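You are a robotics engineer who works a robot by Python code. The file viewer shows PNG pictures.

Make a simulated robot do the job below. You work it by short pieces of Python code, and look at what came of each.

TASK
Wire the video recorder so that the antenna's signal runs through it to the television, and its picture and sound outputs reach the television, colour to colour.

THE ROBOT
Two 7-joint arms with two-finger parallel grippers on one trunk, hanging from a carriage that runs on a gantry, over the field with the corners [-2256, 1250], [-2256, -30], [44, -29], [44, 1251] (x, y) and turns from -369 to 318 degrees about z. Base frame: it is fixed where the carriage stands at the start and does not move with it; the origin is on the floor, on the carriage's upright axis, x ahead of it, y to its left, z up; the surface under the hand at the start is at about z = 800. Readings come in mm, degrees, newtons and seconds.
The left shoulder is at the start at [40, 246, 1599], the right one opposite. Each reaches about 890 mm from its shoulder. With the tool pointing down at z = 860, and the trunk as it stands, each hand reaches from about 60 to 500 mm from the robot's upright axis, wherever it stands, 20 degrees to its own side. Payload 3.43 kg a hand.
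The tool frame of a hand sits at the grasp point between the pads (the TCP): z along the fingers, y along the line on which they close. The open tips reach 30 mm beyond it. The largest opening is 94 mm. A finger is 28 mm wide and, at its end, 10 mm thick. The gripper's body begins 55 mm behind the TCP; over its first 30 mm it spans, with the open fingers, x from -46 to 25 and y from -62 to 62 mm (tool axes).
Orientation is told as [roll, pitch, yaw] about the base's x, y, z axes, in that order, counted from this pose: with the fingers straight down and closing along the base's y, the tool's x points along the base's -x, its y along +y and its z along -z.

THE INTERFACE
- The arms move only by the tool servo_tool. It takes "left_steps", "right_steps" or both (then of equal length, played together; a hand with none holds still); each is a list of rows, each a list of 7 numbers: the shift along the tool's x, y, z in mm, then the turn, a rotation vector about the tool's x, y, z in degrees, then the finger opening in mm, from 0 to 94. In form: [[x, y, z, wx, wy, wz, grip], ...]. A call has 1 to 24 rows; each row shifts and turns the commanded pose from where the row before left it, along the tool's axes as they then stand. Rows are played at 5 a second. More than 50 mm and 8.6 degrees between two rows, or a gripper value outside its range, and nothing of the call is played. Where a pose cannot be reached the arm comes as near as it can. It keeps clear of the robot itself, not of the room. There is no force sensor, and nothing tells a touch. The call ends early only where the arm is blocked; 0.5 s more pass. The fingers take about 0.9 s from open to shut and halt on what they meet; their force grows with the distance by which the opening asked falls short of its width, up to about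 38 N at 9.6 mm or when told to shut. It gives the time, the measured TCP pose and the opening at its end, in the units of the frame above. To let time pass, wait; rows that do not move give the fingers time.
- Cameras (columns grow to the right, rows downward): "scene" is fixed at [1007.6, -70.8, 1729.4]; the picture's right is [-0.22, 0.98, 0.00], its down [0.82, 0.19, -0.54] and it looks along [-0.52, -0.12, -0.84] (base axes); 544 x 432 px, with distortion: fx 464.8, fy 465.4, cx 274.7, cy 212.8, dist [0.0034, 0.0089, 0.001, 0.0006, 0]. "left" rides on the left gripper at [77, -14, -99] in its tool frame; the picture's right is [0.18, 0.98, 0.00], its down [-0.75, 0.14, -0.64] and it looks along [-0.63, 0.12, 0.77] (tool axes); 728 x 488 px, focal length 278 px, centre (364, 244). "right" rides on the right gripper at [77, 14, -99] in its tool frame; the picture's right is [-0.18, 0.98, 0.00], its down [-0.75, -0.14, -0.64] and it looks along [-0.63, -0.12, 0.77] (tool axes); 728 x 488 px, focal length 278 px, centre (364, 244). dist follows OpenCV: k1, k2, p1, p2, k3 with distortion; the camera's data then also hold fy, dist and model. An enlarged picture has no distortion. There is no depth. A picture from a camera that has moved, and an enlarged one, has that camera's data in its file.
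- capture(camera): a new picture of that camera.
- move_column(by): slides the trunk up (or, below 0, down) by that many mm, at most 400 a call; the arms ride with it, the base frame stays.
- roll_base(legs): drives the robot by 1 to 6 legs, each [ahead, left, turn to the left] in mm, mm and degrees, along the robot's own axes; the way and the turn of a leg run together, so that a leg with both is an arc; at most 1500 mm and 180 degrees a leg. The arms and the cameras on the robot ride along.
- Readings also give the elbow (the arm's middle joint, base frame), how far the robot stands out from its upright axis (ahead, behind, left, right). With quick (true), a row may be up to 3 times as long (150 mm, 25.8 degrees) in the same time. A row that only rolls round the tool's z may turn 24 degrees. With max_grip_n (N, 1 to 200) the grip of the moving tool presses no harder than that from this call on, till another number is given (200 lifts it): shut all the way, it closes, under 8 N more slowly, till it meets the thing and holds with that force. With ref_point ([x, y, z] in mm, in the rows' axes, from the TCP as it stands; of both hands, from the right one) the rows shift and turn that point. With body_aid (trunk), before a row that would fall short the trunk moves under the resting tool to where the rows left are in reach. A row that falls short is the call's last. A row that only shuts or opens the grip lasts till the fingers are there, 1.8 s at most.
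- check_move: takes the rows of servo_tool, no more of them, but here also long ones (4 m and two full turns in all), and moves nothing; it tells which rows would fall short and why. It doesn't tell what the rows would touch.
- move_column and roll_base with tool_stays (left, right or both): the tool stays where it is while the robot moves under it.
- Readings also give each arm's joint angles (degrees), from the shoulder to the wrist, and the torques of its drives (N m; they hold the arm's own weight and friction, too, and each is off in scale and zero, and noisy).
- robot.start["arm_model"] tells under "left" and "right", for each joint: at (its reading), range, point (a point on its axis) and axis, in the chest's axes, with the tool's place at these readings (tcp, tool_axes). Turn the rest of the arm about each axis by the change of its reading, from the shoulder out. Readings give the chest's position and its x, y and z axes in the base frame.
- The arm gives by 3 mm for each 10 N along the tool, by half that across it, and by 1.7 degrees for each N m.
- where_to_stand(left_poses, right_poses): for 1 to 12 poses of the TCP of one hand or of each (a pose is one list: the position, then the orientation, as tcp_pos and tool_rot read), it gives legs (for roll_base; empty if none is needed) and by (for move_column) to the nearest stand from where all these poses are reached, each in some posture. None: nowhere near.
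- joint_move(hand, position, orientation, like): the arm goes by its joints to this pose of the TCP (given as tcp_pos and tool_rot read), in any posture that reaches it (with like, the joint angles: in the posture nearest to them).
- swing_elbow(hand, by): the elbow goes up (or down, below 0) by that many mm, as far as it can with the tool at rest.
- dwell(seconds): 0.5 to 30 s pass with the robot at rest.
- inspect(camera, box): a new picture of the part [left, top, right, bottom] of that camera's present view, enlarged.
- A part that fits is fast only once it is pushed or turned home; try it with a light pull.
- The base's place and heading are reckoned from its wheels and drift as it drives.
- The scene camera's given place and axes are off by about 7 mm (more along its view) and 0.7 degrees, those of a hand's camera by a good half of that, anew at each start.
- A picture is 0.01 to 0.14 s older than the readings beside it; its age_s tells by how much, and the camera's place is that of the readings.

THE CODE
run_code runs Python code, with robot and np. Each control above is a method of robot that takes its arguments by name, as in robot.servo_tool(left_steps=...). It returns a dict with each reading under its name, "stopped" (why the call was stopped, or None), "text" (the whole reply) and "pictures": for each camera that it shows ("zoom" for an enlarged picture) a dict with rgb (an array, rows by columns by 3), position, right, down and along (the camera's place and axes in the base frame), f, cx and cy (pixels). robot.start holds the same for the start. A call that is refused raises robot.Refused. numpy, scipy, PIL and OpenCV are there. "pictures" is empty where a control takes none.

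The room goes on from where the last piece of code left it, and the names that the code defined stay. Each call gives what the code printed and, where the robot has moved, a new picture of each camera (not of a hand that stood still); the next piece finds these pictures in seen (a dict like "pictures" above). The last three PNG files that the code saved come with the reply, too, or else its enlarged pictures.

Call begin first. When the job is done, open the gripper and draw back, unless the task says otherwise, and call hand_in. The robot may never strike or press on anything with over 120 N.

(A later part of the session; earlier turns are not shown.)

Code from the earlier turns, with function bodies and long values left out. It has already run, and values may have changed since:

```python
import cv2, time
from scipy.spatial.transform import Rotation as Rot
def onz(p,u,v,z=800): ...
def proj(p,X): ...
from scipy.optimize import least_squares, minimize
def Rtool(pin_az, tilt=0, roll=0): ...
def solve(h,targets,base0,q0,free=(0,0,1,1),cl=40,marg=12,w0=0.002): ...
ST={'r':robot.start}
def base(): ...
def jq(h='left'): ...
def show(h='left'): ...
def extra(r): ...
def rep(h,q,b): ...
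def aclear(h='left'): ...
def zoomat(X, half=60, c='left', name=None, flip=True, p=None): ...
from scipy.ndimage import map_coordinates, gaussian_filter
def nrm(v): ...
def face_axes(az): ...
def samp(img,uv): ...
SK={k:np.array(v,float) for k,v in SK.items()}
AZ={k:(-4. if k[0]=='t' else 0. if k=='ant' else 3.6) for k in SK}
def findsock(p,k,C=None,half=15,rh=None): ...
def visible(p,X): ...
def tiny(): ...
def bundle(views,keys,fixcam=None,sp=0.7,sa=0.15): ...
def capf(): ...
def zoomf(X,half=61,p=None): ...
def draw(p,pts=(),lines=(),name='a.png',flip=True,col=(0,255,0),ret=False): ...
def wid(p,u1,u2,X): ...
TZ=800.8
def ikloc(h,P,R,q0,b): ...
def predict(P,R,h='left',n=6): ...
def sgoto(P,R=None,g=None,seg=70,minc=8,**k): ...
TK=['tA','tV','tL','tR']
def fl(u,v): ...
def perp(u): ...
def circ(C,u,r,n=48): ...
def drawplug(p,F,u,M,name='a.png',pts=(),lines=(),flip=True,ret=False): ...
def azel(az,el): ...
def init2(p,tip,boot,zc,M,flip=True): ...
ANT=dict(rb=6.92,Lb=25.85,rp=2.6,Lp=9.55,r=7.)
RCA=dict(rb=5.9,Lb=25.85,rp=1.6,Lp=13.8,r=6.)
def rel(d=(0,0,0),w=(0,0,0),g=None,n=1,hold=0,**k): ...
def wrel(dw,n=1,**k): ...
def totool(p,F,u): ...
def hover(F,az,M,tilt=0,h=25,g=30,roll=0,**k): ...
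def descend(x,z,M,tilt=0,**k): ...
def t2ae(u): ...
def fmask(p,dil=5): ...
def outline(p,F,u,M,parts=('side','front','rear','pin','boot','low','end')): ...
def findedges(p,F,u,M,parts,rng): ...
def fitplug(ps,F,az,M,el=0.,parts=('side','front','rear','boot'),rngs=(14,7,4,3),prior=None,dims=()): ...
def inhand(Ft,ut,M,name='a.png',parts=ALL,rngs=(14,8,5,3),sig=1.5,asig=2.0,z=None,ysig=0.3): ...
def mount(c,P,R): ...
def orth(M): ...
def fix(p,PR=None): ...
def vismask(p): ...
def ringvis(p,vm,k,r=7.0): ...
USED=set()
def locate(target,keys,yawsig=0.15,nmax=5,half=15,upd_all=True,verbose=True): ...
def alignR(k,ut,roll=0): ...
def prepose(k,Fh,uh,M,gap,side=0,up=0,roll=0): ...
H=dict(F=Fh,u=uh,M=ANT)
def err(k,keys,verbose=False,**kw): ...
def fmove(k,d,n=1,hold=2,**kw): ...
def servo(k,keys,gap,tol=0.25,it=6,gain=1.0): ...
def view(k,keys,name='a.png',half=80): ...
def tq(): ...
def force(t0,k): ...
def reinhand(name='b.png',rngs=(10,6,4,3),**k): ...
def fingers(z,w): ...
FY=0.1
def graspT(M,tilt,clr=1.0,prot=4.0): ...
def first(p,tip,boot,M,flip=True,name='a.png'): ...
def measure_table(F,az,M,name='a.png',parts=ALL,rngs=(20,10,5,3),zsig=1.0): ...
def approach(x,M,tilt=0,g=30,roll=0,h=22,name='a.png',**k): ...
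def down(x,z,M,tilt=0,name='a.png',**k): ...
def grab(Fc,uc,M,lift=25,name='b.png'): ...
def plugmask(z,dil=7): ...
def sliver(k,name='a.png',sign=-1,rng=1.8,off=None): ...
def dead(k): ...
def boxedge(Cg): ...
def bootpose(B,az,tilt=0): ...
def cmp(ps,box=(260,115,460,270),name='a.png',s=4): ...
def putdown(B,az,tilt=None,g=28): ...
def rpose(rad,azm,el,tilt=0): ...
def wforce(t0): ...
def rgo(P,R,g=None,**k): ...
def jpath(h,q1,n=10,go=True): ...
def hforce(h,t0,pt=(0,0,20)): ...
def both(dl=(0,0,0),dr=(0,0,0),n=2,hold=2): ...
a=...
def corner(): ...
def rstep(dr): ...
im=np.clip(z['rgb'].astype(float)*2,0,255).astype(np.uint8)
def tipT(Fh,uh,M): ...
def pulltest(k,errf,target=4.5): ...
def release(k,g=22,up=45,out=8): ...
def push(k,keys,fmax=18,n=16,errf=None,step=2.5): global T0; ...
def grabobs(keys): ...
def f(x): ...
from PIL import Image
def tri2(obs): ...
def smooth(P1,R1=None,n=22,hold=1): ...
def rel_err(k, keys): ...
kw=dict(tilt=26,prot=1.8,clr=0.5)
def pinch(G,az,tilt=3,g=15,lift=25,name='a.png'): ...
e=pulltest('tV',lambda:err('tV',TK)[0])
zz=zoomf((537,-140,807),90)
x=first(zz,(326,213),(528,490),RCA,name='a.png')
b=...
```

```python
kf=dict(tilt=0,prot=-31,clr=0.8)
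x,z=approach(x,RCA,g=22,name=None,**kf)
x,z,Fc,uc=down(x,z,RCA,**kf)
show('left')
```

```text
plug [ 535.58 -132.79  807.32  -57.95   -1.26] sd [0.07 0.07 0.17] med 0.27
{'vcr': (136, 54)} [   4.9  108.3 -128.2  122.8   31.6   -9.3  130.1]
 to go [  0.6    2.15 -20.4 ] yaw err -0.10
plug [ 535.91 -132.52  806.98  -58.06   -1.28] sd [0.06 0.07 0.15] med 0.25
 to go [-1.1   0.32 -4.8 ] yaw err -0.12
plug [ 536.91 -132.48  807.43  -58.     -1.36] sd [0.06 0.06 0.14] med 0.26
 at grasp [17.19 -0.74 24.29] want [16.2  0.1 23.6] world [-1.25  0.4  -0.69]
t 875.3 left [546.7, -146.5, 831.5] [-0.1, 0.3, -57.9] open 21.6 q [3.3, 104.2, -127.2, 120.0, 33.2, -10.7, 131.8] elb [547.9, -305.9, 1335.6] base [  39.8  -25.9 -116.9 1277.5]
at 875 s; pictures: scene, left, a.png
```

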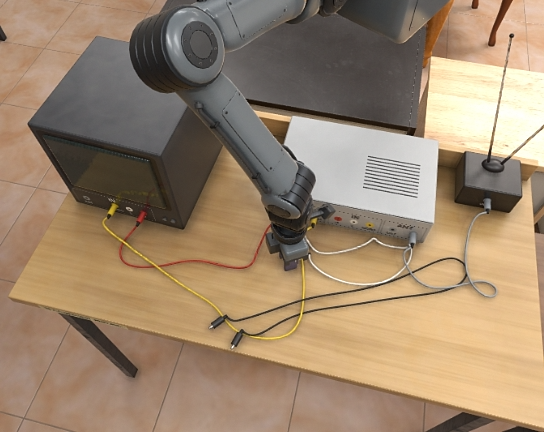

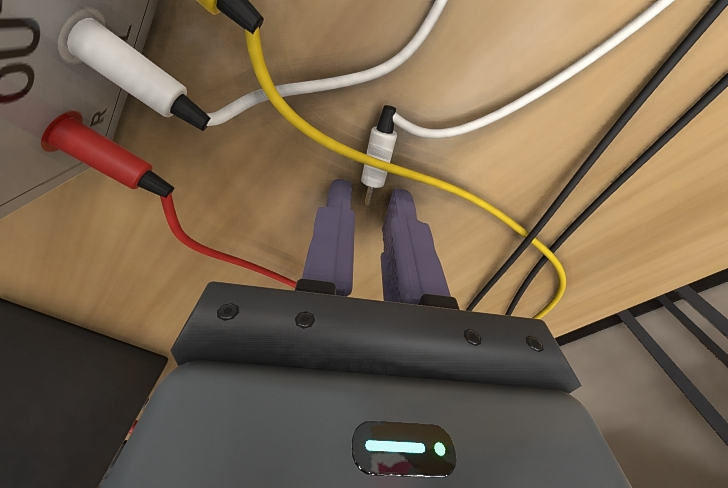

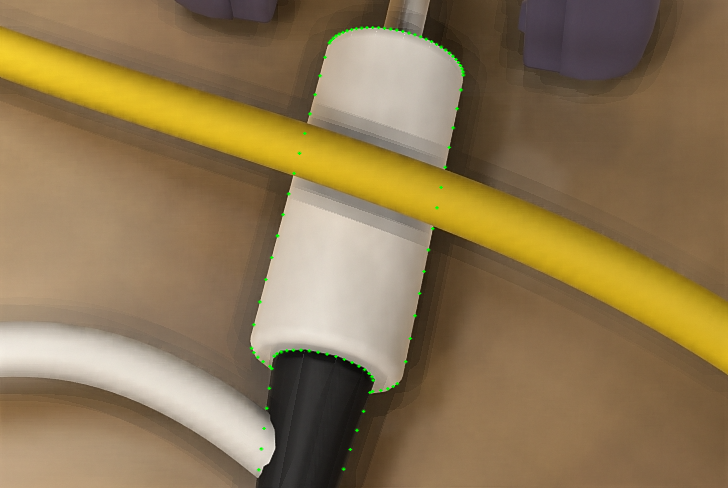

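```python
rel((16,-0.7,0.4),n=4,hold=2)
x,z=measure_table(x[:3],x[3],RCA,'a.png',rngs=(18,9,5,3),zsig=1.5);Fc,uc=totool(z,x[:3],azel(x[3],x[4]));print(Fc,uc)
assert Fc[0]<6 and abs(Fc[1])<3
rel(g=0,hold=3);print('opening',ST['r']['left_opening'])
H.update(F=np.array([Fc[0],FY,Fc[2]]),u=nrm([uc[0],0,uc[2]]),M=RCA)
rel((-12,0,-1.5),n=2);rel((-28,0,-1),n=4,hold=1)
show('left')
z=zoomat((330,280),120,c='scene',name='z1.png')
```

```text
plug [ 535.04 -131.9   807.53  -58.05   -1.04] sd [0.09 0.09 0.17] med 0.26
[ 1.02  1.14 23.32] [-1.   -0.    0.01]
opening 10.2
t 882.9 left [556.0, -168.7, 830.5] [-0.1, 0.3, -57.9] open 10.2 q [0.5, 106.1, -121.1, 118.7, 29.6, -8.5, 134.7] elb [545.4, -309.1, 1344.5] base [  39.8  -26.  -116.9 1277.2]
at 883 s; pictures: scene, left, a.png, z1.png
```

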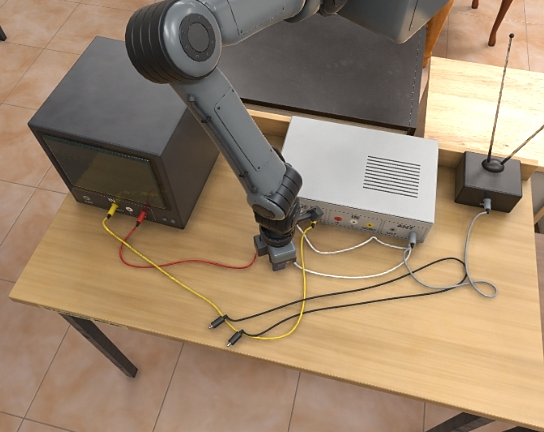

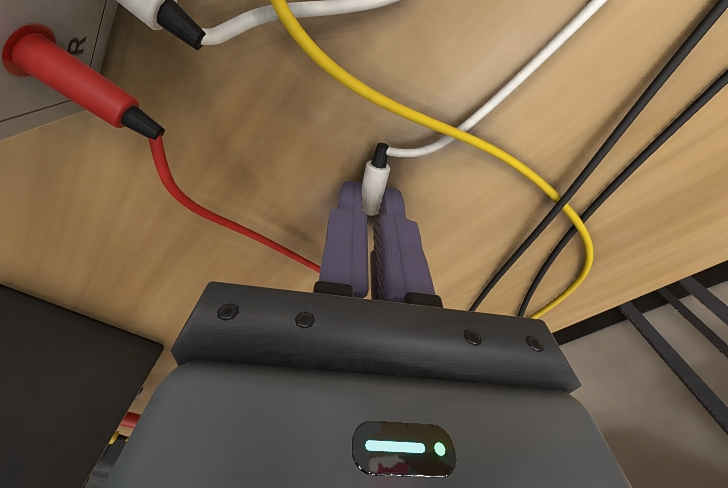

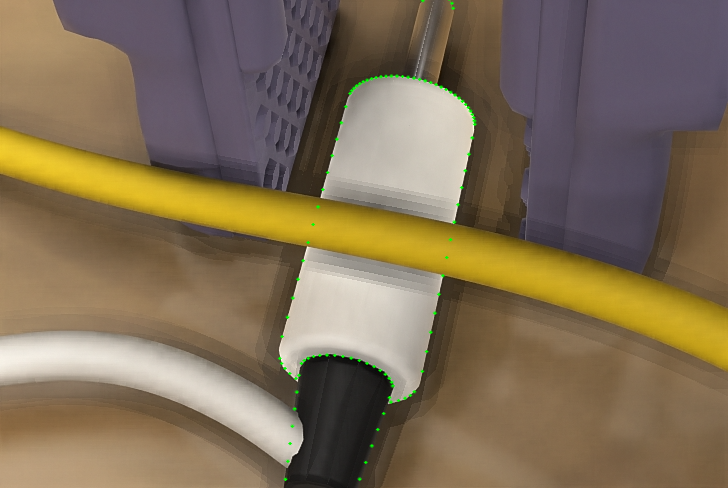

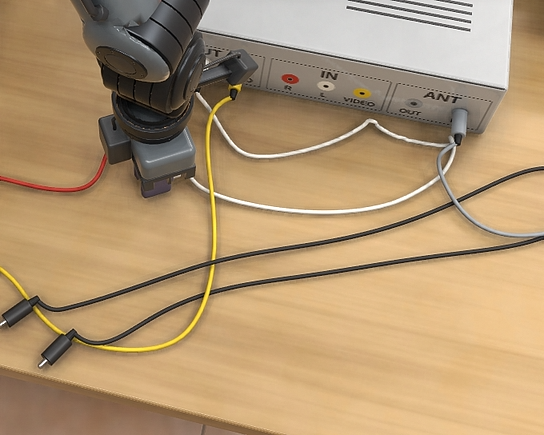

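```python
wrel((4,-6,18),n=3)
smooth((610,-300,852),Rtool(-85,0),n=14)
show('left')
z=zoomat((330,280),120,c='scene',name='z1.png')
```

```text
left joints allow a turn about the tool's z of: [300.0, -60.0]
t 887.4 left [610.3, -298.5, 854.4] [-0.1, 0.2, -84.8] open 10.2 q [-1.9, 115.3, -99.2, 109.5, 10.2, 6.3, 119.3] elb [527.7, -315.8, 1394.4] base [  39.8  -25.9 -116.9 1277.2]
at 887 s; pictures: scene, left, z1.png
```

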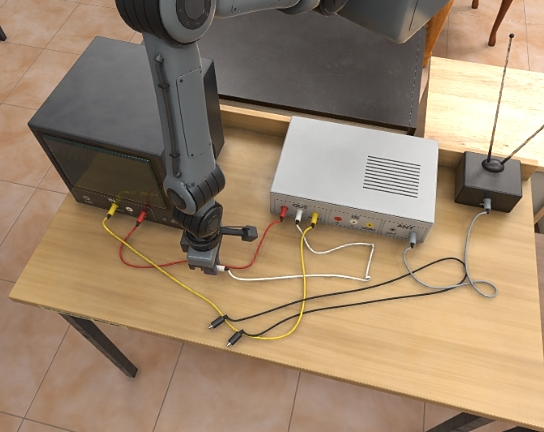

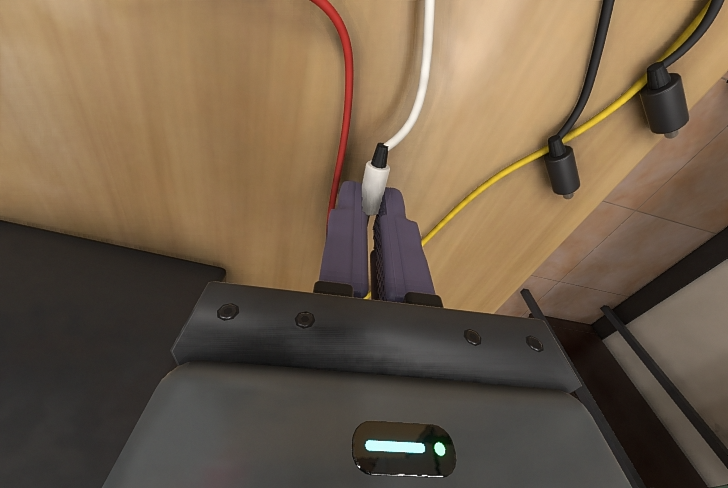

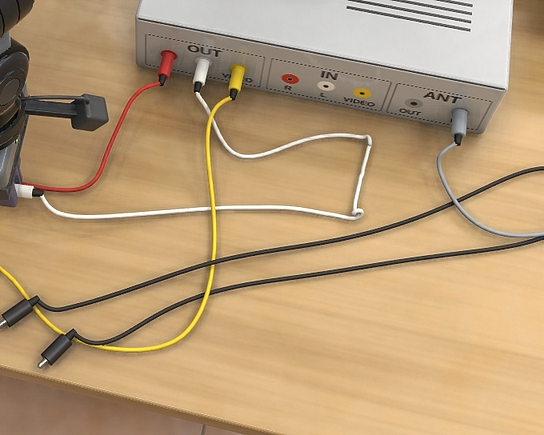

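```python
smooth((660,-420,858),Rtool(-100,0),n=12)
z=zoomat((280,280),120,c='scene',name='z0.png')
smooth((690,-505,855),Rtool(-115,0),n=12)
show('left')
z=zoomat((280,280),120,c='scene',name='z1.png')
```

```text
left joints allow a turn about the tool's z of: [300.0, -70.0]
left joints allow a turn about the tool's z of: [290.0, -90.0]
t 893.1 left [689.0, -504.6, 855.4] [0.2, -0.2, -115.2] open 10.2 q [-11.2, 103.8, -64.8, 71.3, -15.5, 31.6, 89.6] elb [529.9, -348.2, 1326.0] base [  39.8  -25.9 -116.9 1277.2]
at 893 s; pictures: scene, left, z0.png, z1.png
```

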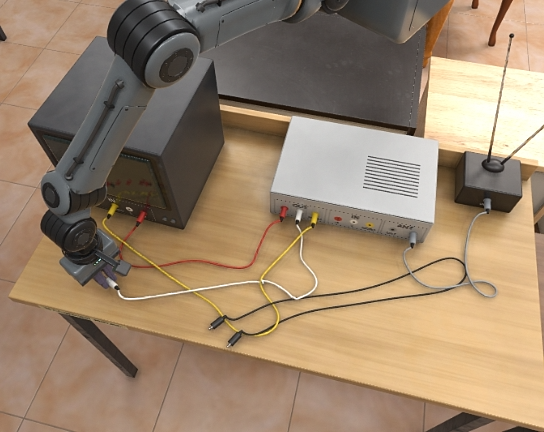

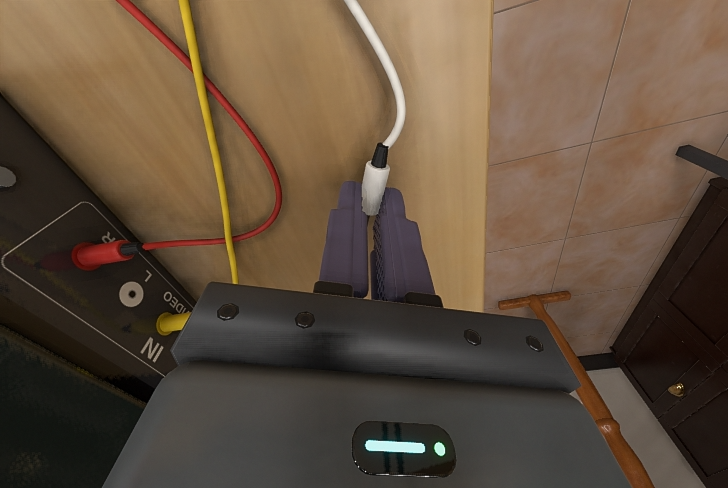

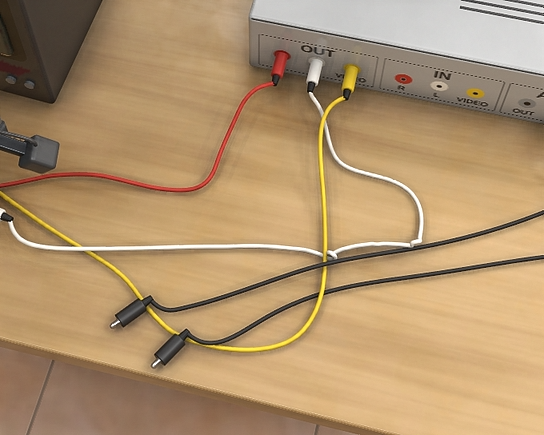

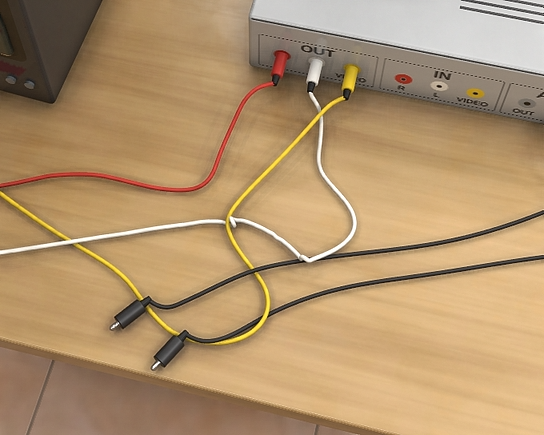

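```python
p=capf();zc=(p['P']+p['R']@H['F'])[2];print(zc)
wrel((0,0,TZ+6+4-zc),n=4,hold=1)
p=capf();zc=(p['P']+p['R']@H['F'])[2];print(zc)
wrel((0,0,TZ+6+0.5-zc),n=2,hold=2)
p=capf();Fw=p['P']+p['R']@H['F'];azw=t2ae(p['R']@H['u'])[0];print(Fw,azw)
rel(g=28,hold=4);wrel((0,0,30),n=2,hold=2)
x,z=measure_table(Fw,azw,RCA)
```

```text
832.4920420238836
811.6577880944819
[ 689.63 -504.86  807.05] -115.14588246055283
plug [ 689.66 -506.04  802.86 -112.15   -0.54] sd [0.07 0.17 0.3 ] med 0.48
at 898 s; pictures: scene, left, a.png
```

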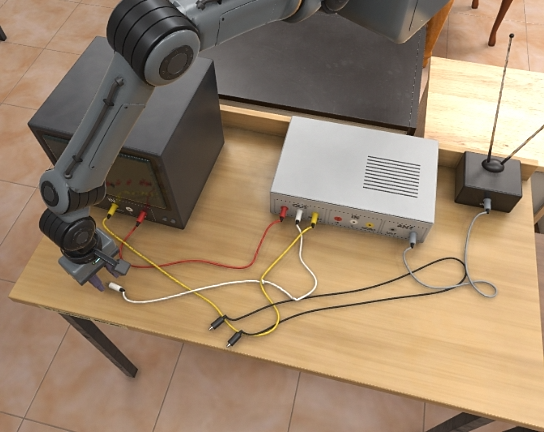

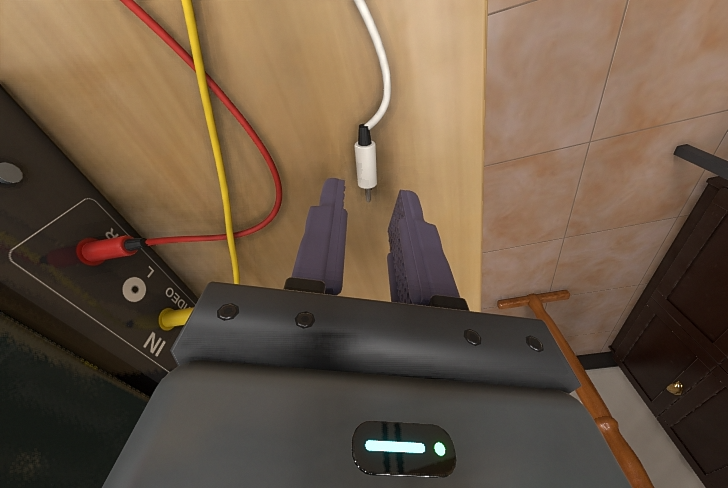

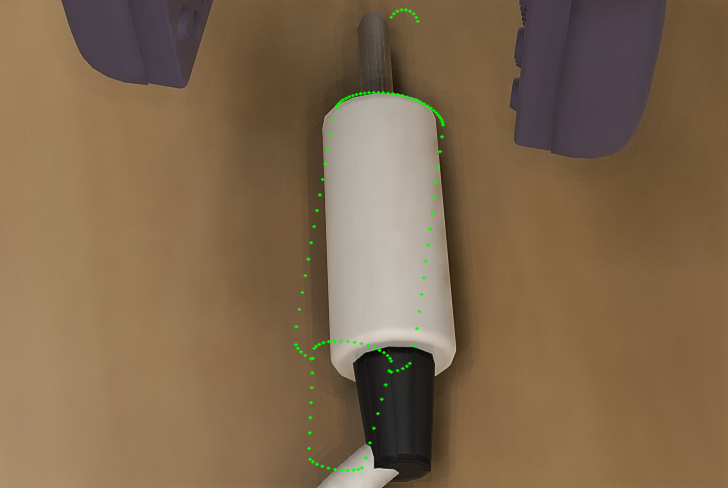

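```python
x=first(z,(372,14),(402,470),RCA,name='c.png')
x,z=approach(x,RCA,g=26,name=None,**kw)
x,z,Fc,uc=down(x,z,RCA,**kw)
def settle_grab(x,z,Fc,uc,M,kw):
    Ft,ut=graspT(M,kw['tilt'],prot=kw['prot'],clr=kw['clr'])
    d=z['R']@(Fc-Ft)
    if 0.9<np.linalg.norm(d)<3:
        wrel(d*0.8,hold=2);x,z=measure_table(x[:3],x[3],M,'a.png',rngs=(9,5,3),zsig=1.5);Fc,uc=totool(z,x[:3],azel(x[3],x[4]));print(Fc,uc,z['R']@(Fc-Ft))
    assert np.linalg.norm(Fc-Ft)<2.0
    grab(Fc,uc,M);show('left')
settle_grab(x,z,Fc,uc,RCA,kw)
```

```text
first 48.4 [ 691.18 -504.16  806.52 -100.76   -2.28] 0.42
plug [ 690.98 -503.75  806.4  -100.86   -2.58] sd [0.03 0.3  0.19] med 0.26
{} [   8.5  103.8 -104.9   77.3   32.9   17.2  115.2]
 to go [  1.17  -0.22 -22.42] yaw err 0.28
plug [ 691.5  -503.32  806.54 -100.8    -2.57] sd [0.03 0.29 0.16] med 0.26
 to go [ 0.51  0.96 -4.64] yaw err 0.30
plug [ 690.66 -503.97  807.27 -100.87   -2.57] sd [0.03 0.3  0.15] med 0.3
 at grasp [-13.68   0.34  35.84] want [-13.45   0.1   35.68] world [ 0.18 -0.32 -0.04]
opening 10.5
inhand F [-13.37   0.22  35.49] dF [ 0.31  0.12 -0.34] tilt 28.36 yaw 0.12 sd [0.05 0.39 0.2  0.08 0.2 ] med 0.3
t 904.9 left [697.3, -475.9, 859.2] [-0.1, -25.9, -101.1] open 10.5 q [8.5, 104.0, -105.1, 77.0, 33.1, 17.6, 115.5] elb [548.2, -311.5, 1328.3] base [  39.8  -25.8 -116.9 1277.2]
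at 905 s; pictures: scene, left, c.png, a.png, b.png
```

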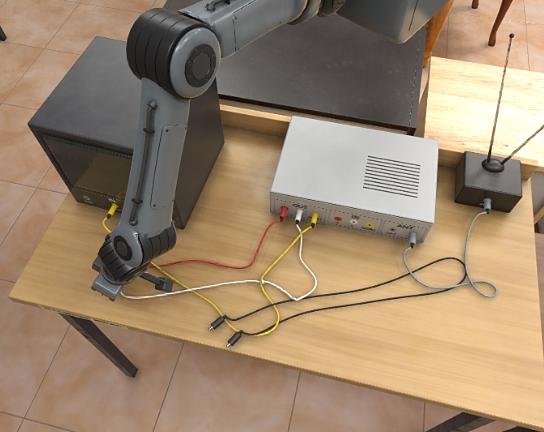

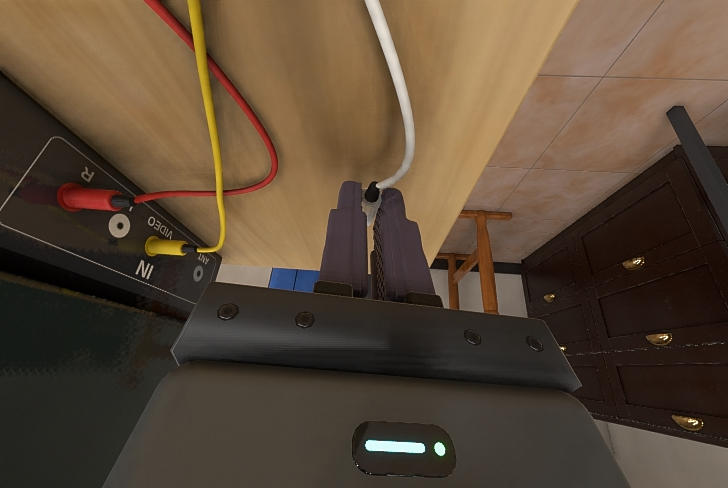

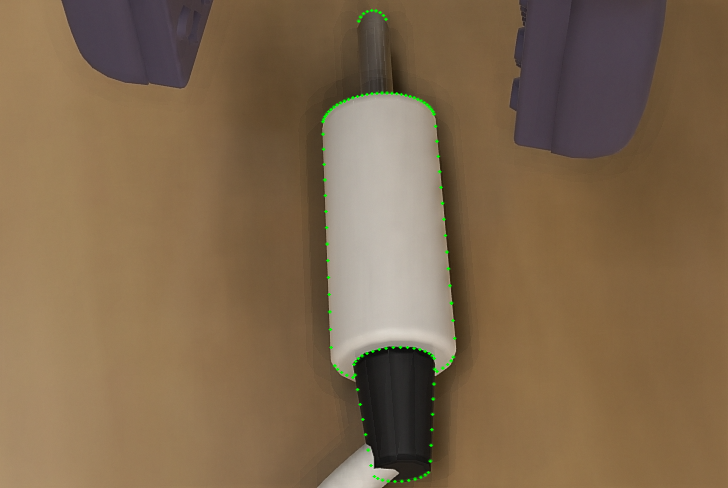

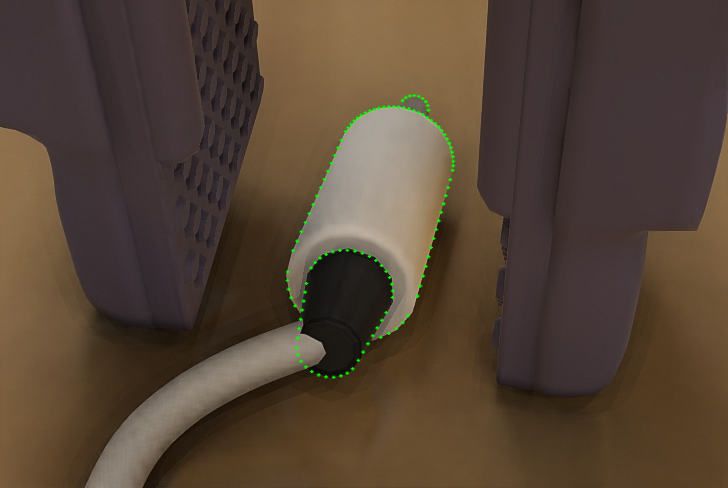

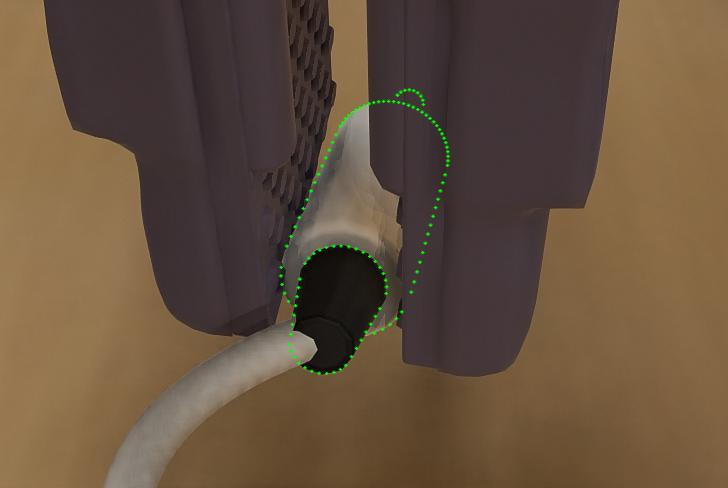

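```python
P,R=prepose('tL',H['F'],H['u'],RCA,55,up=22,side=-10);print(predict(P,R))
smooth(P+[15,0,5],R,n=18)
P,R=prepose('tL',H['F'],H['u'],RCA,22,up=22,side=-30)
sgoto(P,R,step=12,astep=5);rel(hold=2)
locate('tL',TK);show('left');print(aclear('left'))
def rectp(z,C,w,h,res=0.1,k='tL'):
    n,a,b=face_axes(AZ[k]);A=np.arange(-w/2,w/2+1e-6,res);B=np.arange(h/2,-h/2-1e-6,-res)
    X=C+A[None,:,None]*a+B[:,None,None]*b
    return samp(z['rgb'].astype(np.float32),proj(z,X)),X
p=capf();n,a,b=face_axes(AZ['tL'])
im,_=rectp(p,SK['tL']-a*20+b*5,280,100,0.25)
Image.fromarray(np.clip(im*1.6,0,255).astype(np.uint8)).save('a.png')
z=zoomat((280,280),120,c='scene',name='z1.png')
```

```text
((100, 'tv'), array([-25.71, 100.5 , -52.53,  60.27,   8.35,  63.37,  39.53]), np.float64(0.002544581745912103))
Traceback (most recent call last):
  File "code170", line 2, in <module>
    smooth(P+[15,0,5],R,n=18)
    ~~~~~~^^^^^^^^^^^^^^^^^^^
  File "code130", line 10, in smooth
    r=play('left',rows);print(extra(r));return r
  File "code8", line 6, in play
    r=upd(robot.servo_tool(**{h+'_steps':rows[i:i+24]},**k))
          ~~~~~~~~~~~~~~~~^^^^^^^^^^^^^^^^^^^^^^^^^^^^^^^^^
Refused: row 9 steps farther than a row can; nothing moved
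at 905 s; pictures: scene
```

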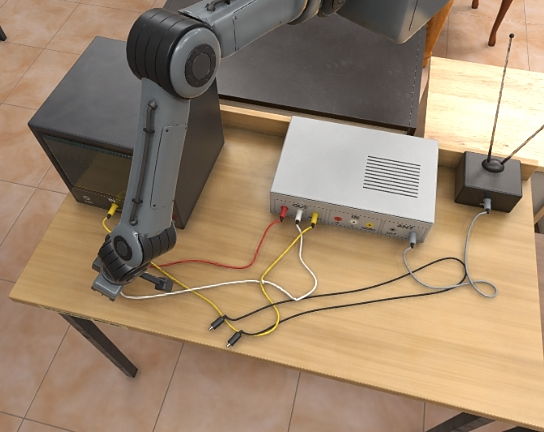

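```python
P,R=prepose('tL',H['F'],H['u'],RCA,55,up=22,side=-10)
smooth(P+[15,0,5],R,n=23)
P,R=prepose('tL',H['F'],H['u'],RCA,22,up=22,side=-30)
sgoto(P,R,step=12,astep=5);rel(hold=2)
locate('tL',TK);show('left');print(aclear('left'))
def rectp(z,C,w,h,res=0.1,k='tL'):
    n,a,b=face_axes(AZ[k]);A=np.arange(-w/2,w/2+1e-6,res);B=np.arange(h/2,-h/2-1e-6,-res)
    X=C+A[None,:,None]*a+B[:,None,None]*b
    return samp(z['rgb'].astype(np.float32),proj(z,X)),X
p=capf();n,a,b=face_axes(AZ['tL'])
im,_=rectp(p,SK['tL']-a*20+b*5,280,100,0.25)
Image.fromarray(np.clip(im*1.6,0,255).astype(np.uint8)).save('a.png')
z=zoomat((280,280),120,c='scene',name='z1.png')
```

```text
left joints allow a turn about the tool's z of: [240.0, -170.0]
locate tL ['tL', 'tA'] shift [ 0.02 -0.01 -0.1   0.03  0.  ] sd [0.31 0.09 0.19] rms 0.24
t 912.7 left [579.7, -561.2, 884.7] [0.3, -28.1, 176.5] open 10.5 q [-29.7, 103.1, -46.1, 65.2, 5.9, 59.6, 40.2] elb [518.7, -364.5, 1317.2] base [  39.8  -25.7 -116.9 1277.2]
{'tv': (83, 52)}
at 913 s; pictures: scene, left, a.png, z1.png
```

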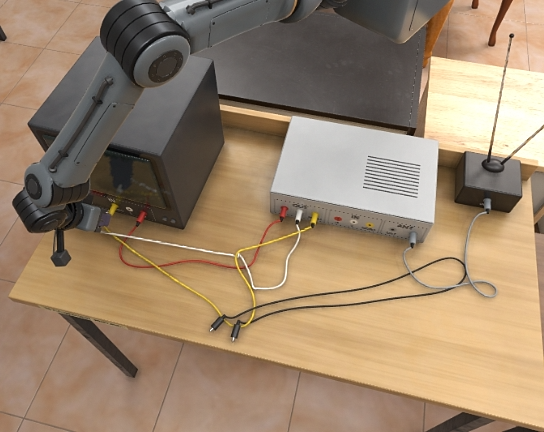

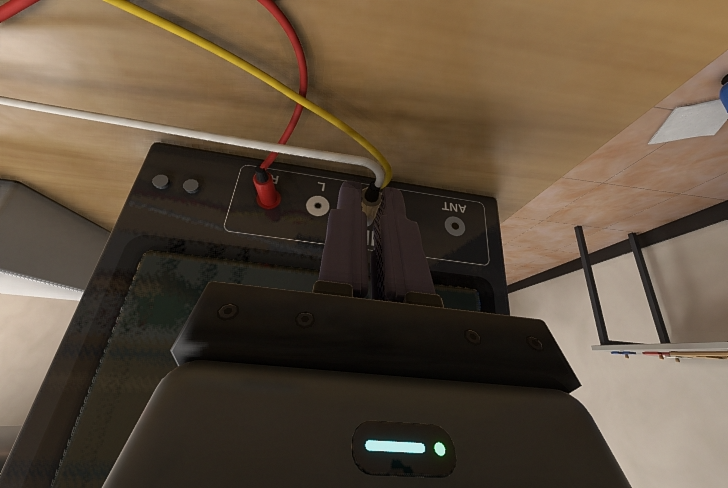

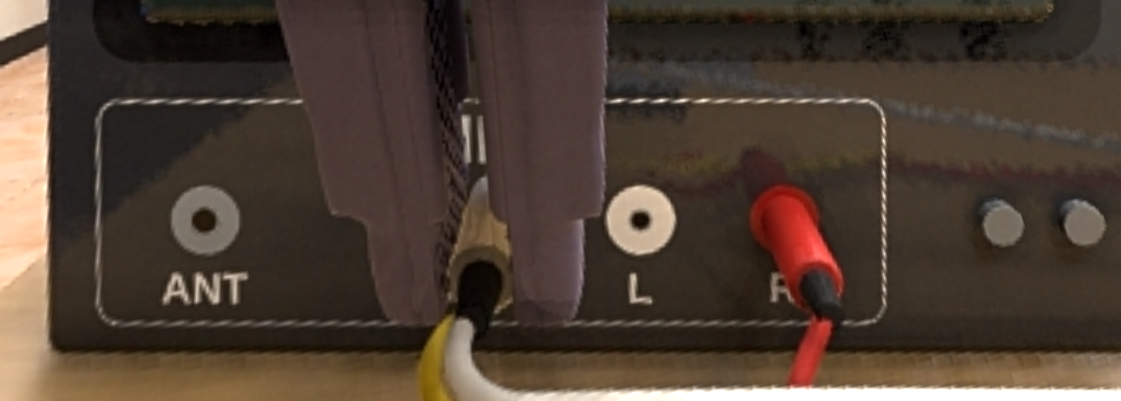

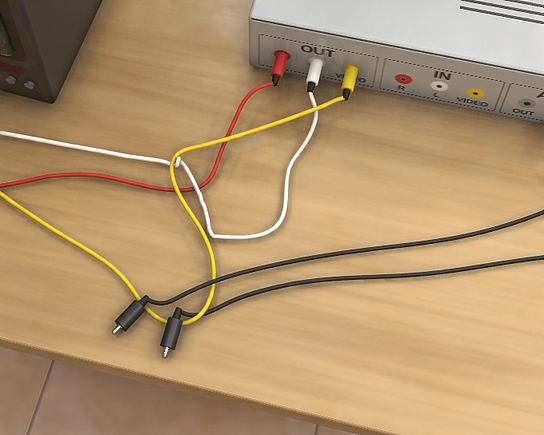

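```python
XL={}
def addmark(name,da,db,w,h,p=None):
    n,a,b=face_axes(AZ['tL']);C=SK['tL']+a*da+b*db
    z=zoomf(C,61,p=p);im,X=rectp(z,C,w,h);XL[name]=(da,db,w,h,im.mean(2).astype(np.float32));return im
def hp(im): return (gaussian_filter(im,2.0)-gaussian_filter(im,12.0)).astype(np.float32)
def seemark(name,p,m=4.0):
    da,db,w,h,T=XL[name];n,a,b=face_axes(AZ['tL']);C=SK['tL']+a*da+b*db
    uv=proj(p,C)
    if not(30<uv[0]<698 and 25<uv[1]<463): return None
    z=zoomf(C,61,p=p);im,X=rectp(z,C,w+2*m,h+2*m)
    S=cv2.matchTemplate(hp(im.mean(2)),hp(T),cv2.TM_CCOEFF_NORMED);i,j=np.unravel_index(S.argmax(),S.shape)
    if S[i,j]<0.75 or i in(0,S.shape[0]-1) or j in(0,S.shape[1]-1): return None
    sub=lambda l,c,r:0.5*(l-r)/(l-2*c+r)
    di=i+sub(S[i-1,j],S[i,j],S[i+1,j]);dj=j+sub(S[i,j-1],S[i,j],S[i,j+1])
    return z,C,proj(z,C+a*(dj*0.1-m)-b*(di*0.1-m)),S[i,j]
p=capf()
ims=[addmark(nm,*v,p=p) for nm,v in dict(TR=(57,26,16,16),BR=(57,-22,16,16),TL=(-131,26,16,16),BL=(-131,-22,16,16),ANTl=(-109,-18,26,16),Ll=(0,-19,16,16)).items()]
Image.fromarray(np.clip(np.hstack(ims)*1.6,0,255).astype(np.uint8)).save('a.png')
locate_old=locate
MARKS=['TR','BR','ANTl','TL']
def locate(target,keys,yawsig=0.15,nmax=5,half=15,upd_all=True,verbose=True,marks=None,rings=True):
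    if target not in TK: return locate_old(target,keys,yawsig=yawsig,nmax=nmax,half=half,verbose=verbose)
    p=capf();vm=vismask(p);obs=[];names=[]
    for k in (keys if rings else []):
        if k in USED or not ringvis(p,vm,k): continue
        z=zoomf(SK[k],61,p=p);d=findsock(z,k,half=half)
        if d['sc']<0.55 or d['qh']<0.6: continue
        obs.append((z,SK[k].copy(),d['uv'],0.8));names.append(k)
    for nm in (MARKS if marks is None else marks):
        o=seemark(nm,p)
        if o: obs.append((o[0],o[1],o[2],1.0));names.append(nm+':%.2f'%o[3])
    if len(obs)<2: print('too few marks',names);return locate_old(target,keys,half=half,verbose=True)
    C0=SK[target].copy();n,a,b=face_axes(AZ[target])
    def T(x,X): return C0+x[:3]+Rot.from_rotvec(x[3]*n+x[4]*b,degrees=True).apply(X-C0)
    def f(x): return np.concatenate([(proj(z,T(x,X))-uv)/s for z,X,uv,s in obs]+[[x[3]/0.15,x[4]/yawsig],x[:3]/20])
    s=least_squares(f,np.zeros(5));x=s.x;sd=np.sqrt(np.diag(np.linalg.pinv(s.jac.T@s.jac)))
    for k in keys: SK[k]=SK[k]+x[:3]
    if verbose: print('locate',target,names,'shift',x,'sd',sd[:3],'rms %.2f'%np.sqrt(np.mean(s.fun**2)))
    return p,p['R'].T@(SK[target]-p['P'])
locate('tL',TK,rings=False);locate('tL',TK)
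P,R=prepose('tL',H['F'],H['u'],RCA,12,up=22)
sgoto(P,R,step=12,astep=5);rel(hold=2)
locate('tL',TK,rings=False);locate('tL',TK)
F0,u0=H['F'].copy(),H['u'].copy()
F,u=reinhand('b.png')
```

```text
locate tL ['TR:1.00', 'BR:1.00', 'ANTl:1.00', 'TL:1.00'] shift [ 0.   -0.    0.01 -0.   -0.  ] sd [0.17 0.11 0.11] rms 0.04
locate tL ['tA', 'tL', 'TR:1.00', 'BR:1.00', 'ANTl:1.00', 'TL:1.00'] shift [-0.    0.01 -0.01  0.    0.01] sd [0.15 0.07 0.09] rms 0.14
locate tL ['TR:0.99', 'BR:0.92', 'ANTl:0.99', 'TL:0.99'] shift [ 0.87 -0.04 -0.11  0.02  0.03] sd [0.2  0.09 0.12] rms 0.14
locate tL ['tA', 'TR:1.00', 'BR:0.92', 'ANTl:0.99', 'TL:0.99'] shift [-0.02 -0.02 -0.03  0.03  0.04] sd [0.19 0.09 0.11] rms 0.26
inhand F [-13.22   0.24  35.3 ] dF [ 0.15  0.03 -0.19] tilt 28.28 yaw 0.27 sd [0.38 0.05 0.17 0.08 0.19] med 0.32
at 915 s; pictures: scene, left, a.png, b.png
```

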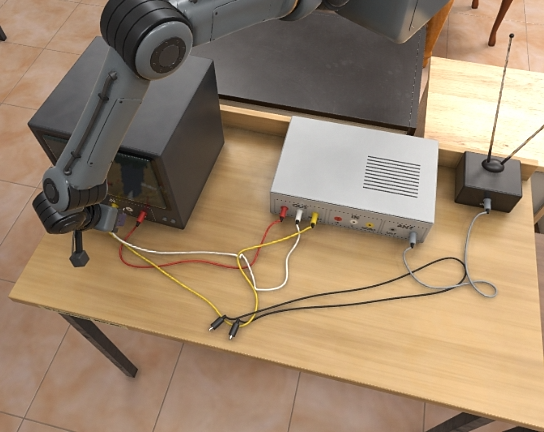

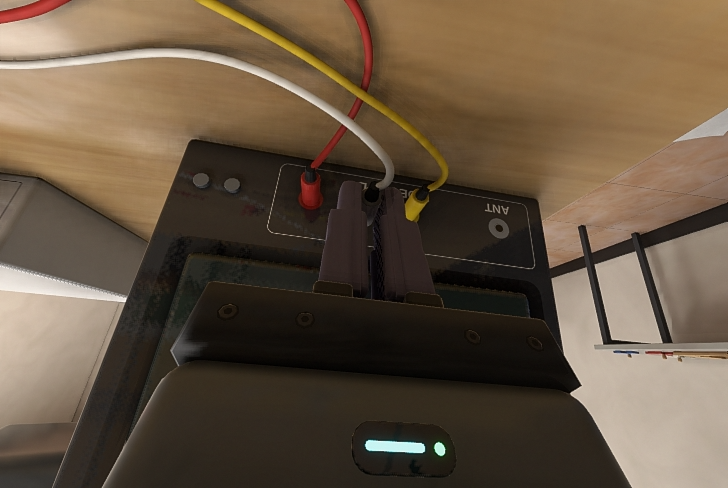

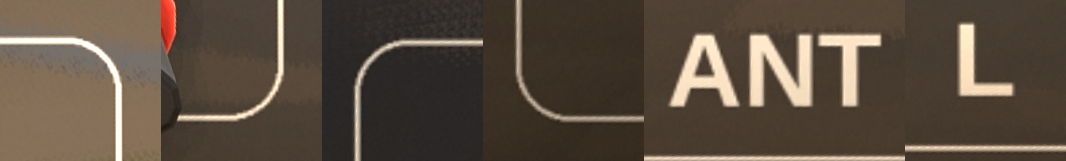

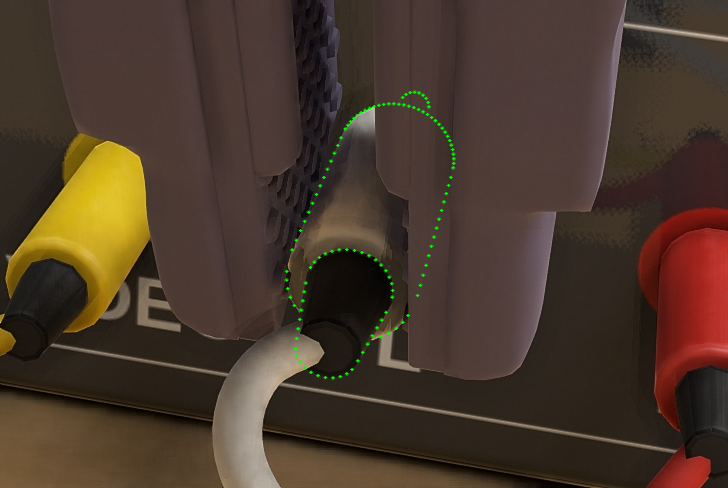

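```python
H.update(F=(F+F0)/2,u=nrm(np.array([u[0],0,u[2]])+u0))
P,R=prepose('tL',H['F'],H['u'],RCA,7,up=0.5)
sgoto(P,R,step=7,astep=3);rel(hold=2)
e,p=servo('tL',TK,3.0,tol=0.4,gain=0.75)
print(aclear('left'))
ok=push('tL',TK);print(ok)
view('tL',TK)
```

```text
gap 6.52 side 0.33 up 0.11 | yaw -0.08 pitch -0.04 tcp [565.6, -527.7, 861.8]
  gap 2.77 side 1.42 up -0.08 | yaw -0.09 pitch -0.06 tcp [562.9, -527.8, 861.6]
  gap 3.36 side 0.48 up -0.01 | yaw -0.10 pitch -0.10 tcp [561.3, -528.9, 861.6]
  gap 3.07 side 0.31 up 0.93 | yaw -0.05 pitch -0.03 tcp [563.3, -528.2, 862.3]
  gap 4.22 side -0.13 up 0.16 | yaw -0.07 pitch -0.05 tcp [564.0, -528.9, 860.8]
  gap 3.29 side -0.30 up -0.89 | yaw -0.07 pitch -0.08 tcp [563.0, -529.5, 860.9]
  gap 2.21 side 0.15 up -0.32 | yaw -0.10 pitch -0.07 tcp [562.1, -528.8, 861.1]
{'tv': (65, 32)}
  gap 2.20 side 0.15 up -0.33 | yaw -0.10 pitch -0.07 tcp [562.1, -528.8, 861.1]
  gap -0.09 side 0.38 up -0.28 | yaw -0.09 pitch -0.06 tcp [559.0, -528.1, 861.6]
     force [-0.5 -0.7 -1.6]
  gap -2.17 side 0.03 up 0.35 | yaw -0.03 pitch -0.05 tcp [557.6, -527.8, 861.8]
     force [-0.9 -1.1 -2.3]
  gap -3.39 side 0.05 up 0.35 | yaw -0.11 pitch -0.17 tcp [557.6, -527.4, 862.9]
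     force [-2.6 -0.4  0.3]
  gap -6.47 side 0.09 up 0.38 | yaw -0.16 pitch -0.20 tcp [553.3, -528.4, 863.3]
     force [-3.3 -0.8 -1.4]
  gap -7.71 side 0.07 up 0.38 | yaw -0.19 pitch -0.45 tcp [552.0, -526.4, 862.3]
     force [-6.   0.2  0.4]
  gap -8.22 side 0.04 up 0.37 | yaw -0.21 pitch -0.51 tcp [551.5, -526.3, 862.4]
     force [-7.7  0.5 -1.4]
  gap -9.01 side 0.08 up 0.39 | yaw -0.30 pitch -0.93 tcp [550.0, -528.0, 862.8]
     force [-10.2   1.8   2.6]
  gap -12.60 side 0.05 up 0.29 | yaw -0.17 pitch -0.72 tcp [547.3, -528.1, 862.7]
     force [-9.2 -0.9 -2.1]
  gap -13.62 side 0.05 up 0.34 | yaw -0.20 pitch -0.81 tcp [544.9, -528.1, 862.6]
     force [-11.    2.2   1.5]
  gap -13.63 side 0.01 up 0.31 | yaw -0.21 pitch -1.12 tcp [544.7, -528.1, 862.8]
     force [-14.6   2.6   3.4]
True
at 928 s; pictures: scene, left, a.png
```

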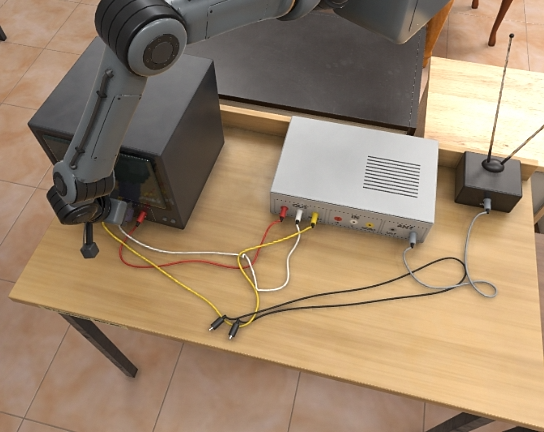

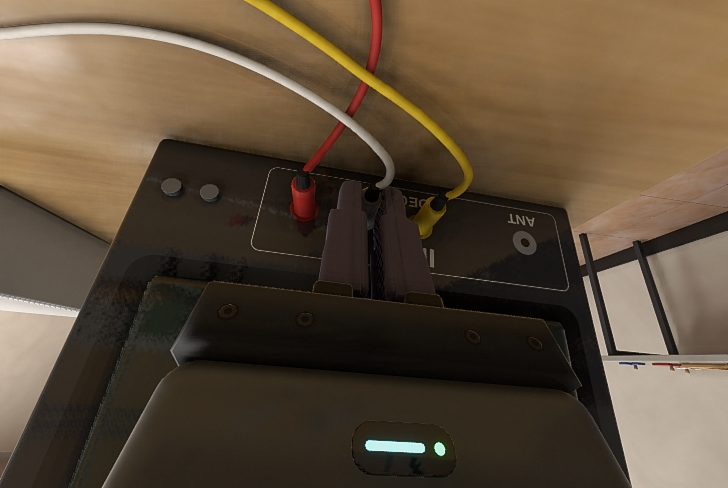

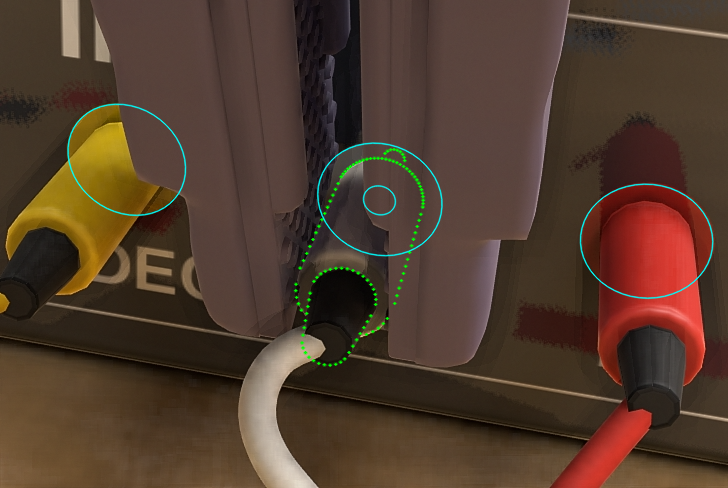

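```python
e=pulltest('tL',lambda:err('tL',TK)[0])
if e[0]<-12.5:
    release('tL',g=20,up=27,out=18)
    fmove('tL',(17,-88,0),n=5,hold=2)
    locate('tL',TK)
    z=zoomf(SK['tL']+[15,-10,0],110);draw(z)
    im=addmark('IN',-36,19.5,24,16);Image.fromarray(np.clip(im*1.6,0,255).astype(np.uint8)).save('b.png')
print(USED);show('left')
```

```text
gap -13.71 side 0.05 up 0.34 | yaw -0.14 pitch -0.48 tcp [545.1, -528.3, 862.3]
     pull [-6.8 -0.2 -2.6]
  gap -13.65 side 0.04 up 0.41 | yaw 0.04 pitch 0.42 tcp [546.7, -526.5, 861.4]
     pull [ 3.6 -0.2 -4.4]
  gap -13.54 side 0.02 up 0.47 | yaw 0.14 pitch 0.85 tcp [546.9, -526.5, 861.2]
     pull [ 6.5  0.7 -1.6]
locate tL ['TR:0.99', 'ANTl:0.80'] shift [ 0.67 -0.09 -0.38 -0.05 -0.03] sd [0.19 0.14 0.13] rms 0.13
{'vAI', 'vL', 'ant', 'vV', 'tL', 'tV', 'tR', 'vR'}
t 936.1 left [579.3, -616.2, 889.2] [-0.3, -28.1, 177.1] open 19.4 q [-63.2, 102.5, -8.9, 51.4, 0.8, 66.7, 41.2] elb [500.1, -390.2, 1279.6] base [  39.5  -25.7 -116.9 1278.4]
at 936 s; pictures: scene, left, a.png, b.png
```

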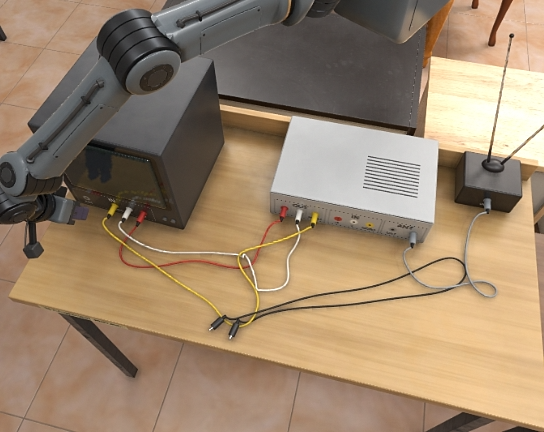

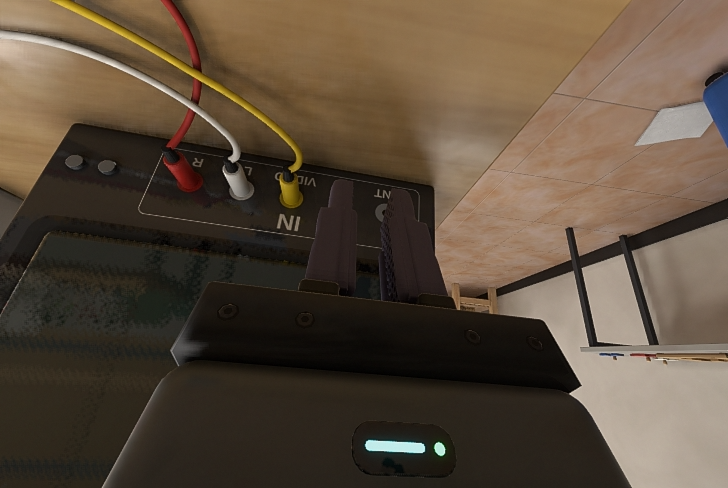

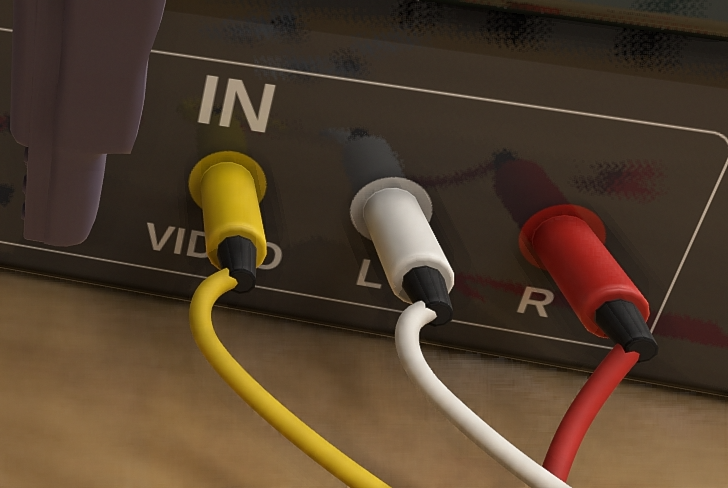

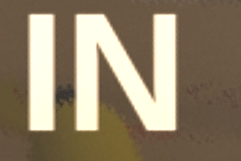

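```python
fmove('tV',(60,60,45),n=4)
sgoto((690,-330,930),Rtool(-130,5),g=28)
sgoto((690,-250,900),Rtool(-70,0),g=28);rel(hold=2)
show('left')
zz=zoomf((710,-245,807),110);draw(zz)
```

```text
t 942.7 left [691.8, -250.5, 902.7] [-0.1, 0.1, -70.3] open 27.5 q [29.9, 125.8, -121.8, 101.2, -3.3, 19.4, 117.7] elb [545.9, -213.2, 1421.8] base [  39.4  -25.8 -116.9 1278. ]
at 943 s; pictures: scene, left, a.png
```

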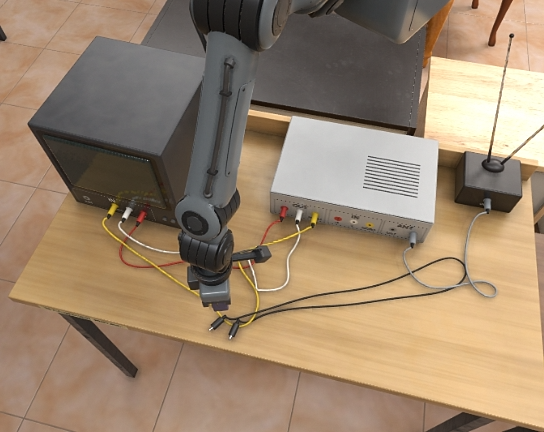

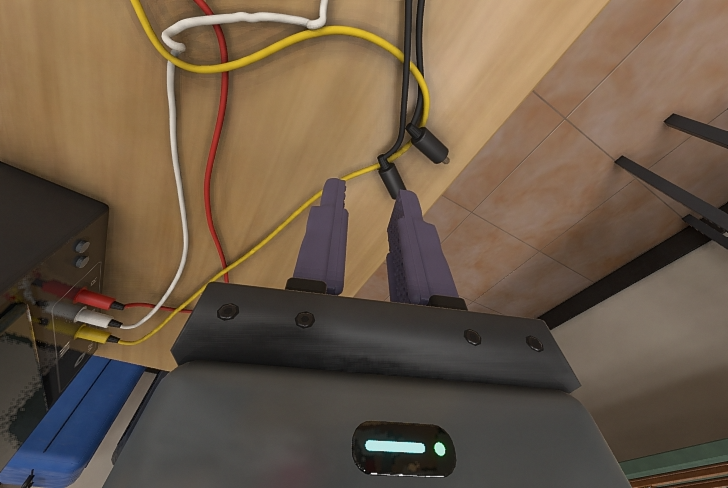

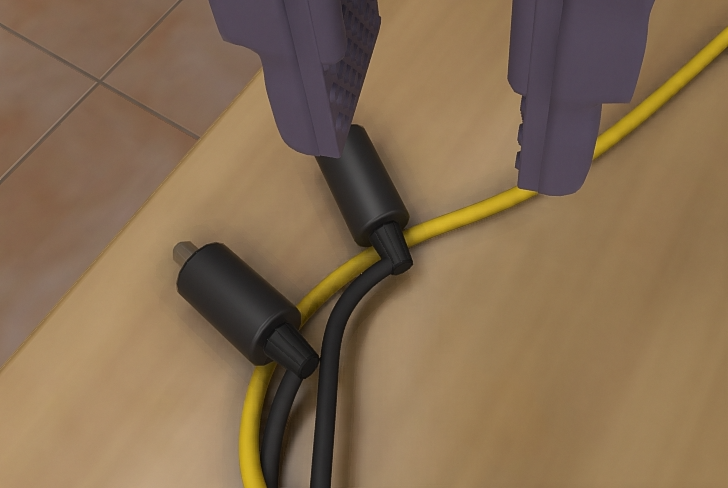

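```python
xb2=first(zz,(180,247),(310,368),ANT,name='b.png')
wrel((22,-25,0),n=2,hold=2)
p=capf();X=onz(zz,*fl(365,190),TZ+7)
zz=zoomf(X,61);draw(zz)
print(X)
```

```text
first 41.5 [ 738.38 -222.01  807.5    -8.61   -0.63] 0.32
[ 717.16 -256.07  807.8 ]
at 944 s; pictures: scene, left, b.png, a.png
```

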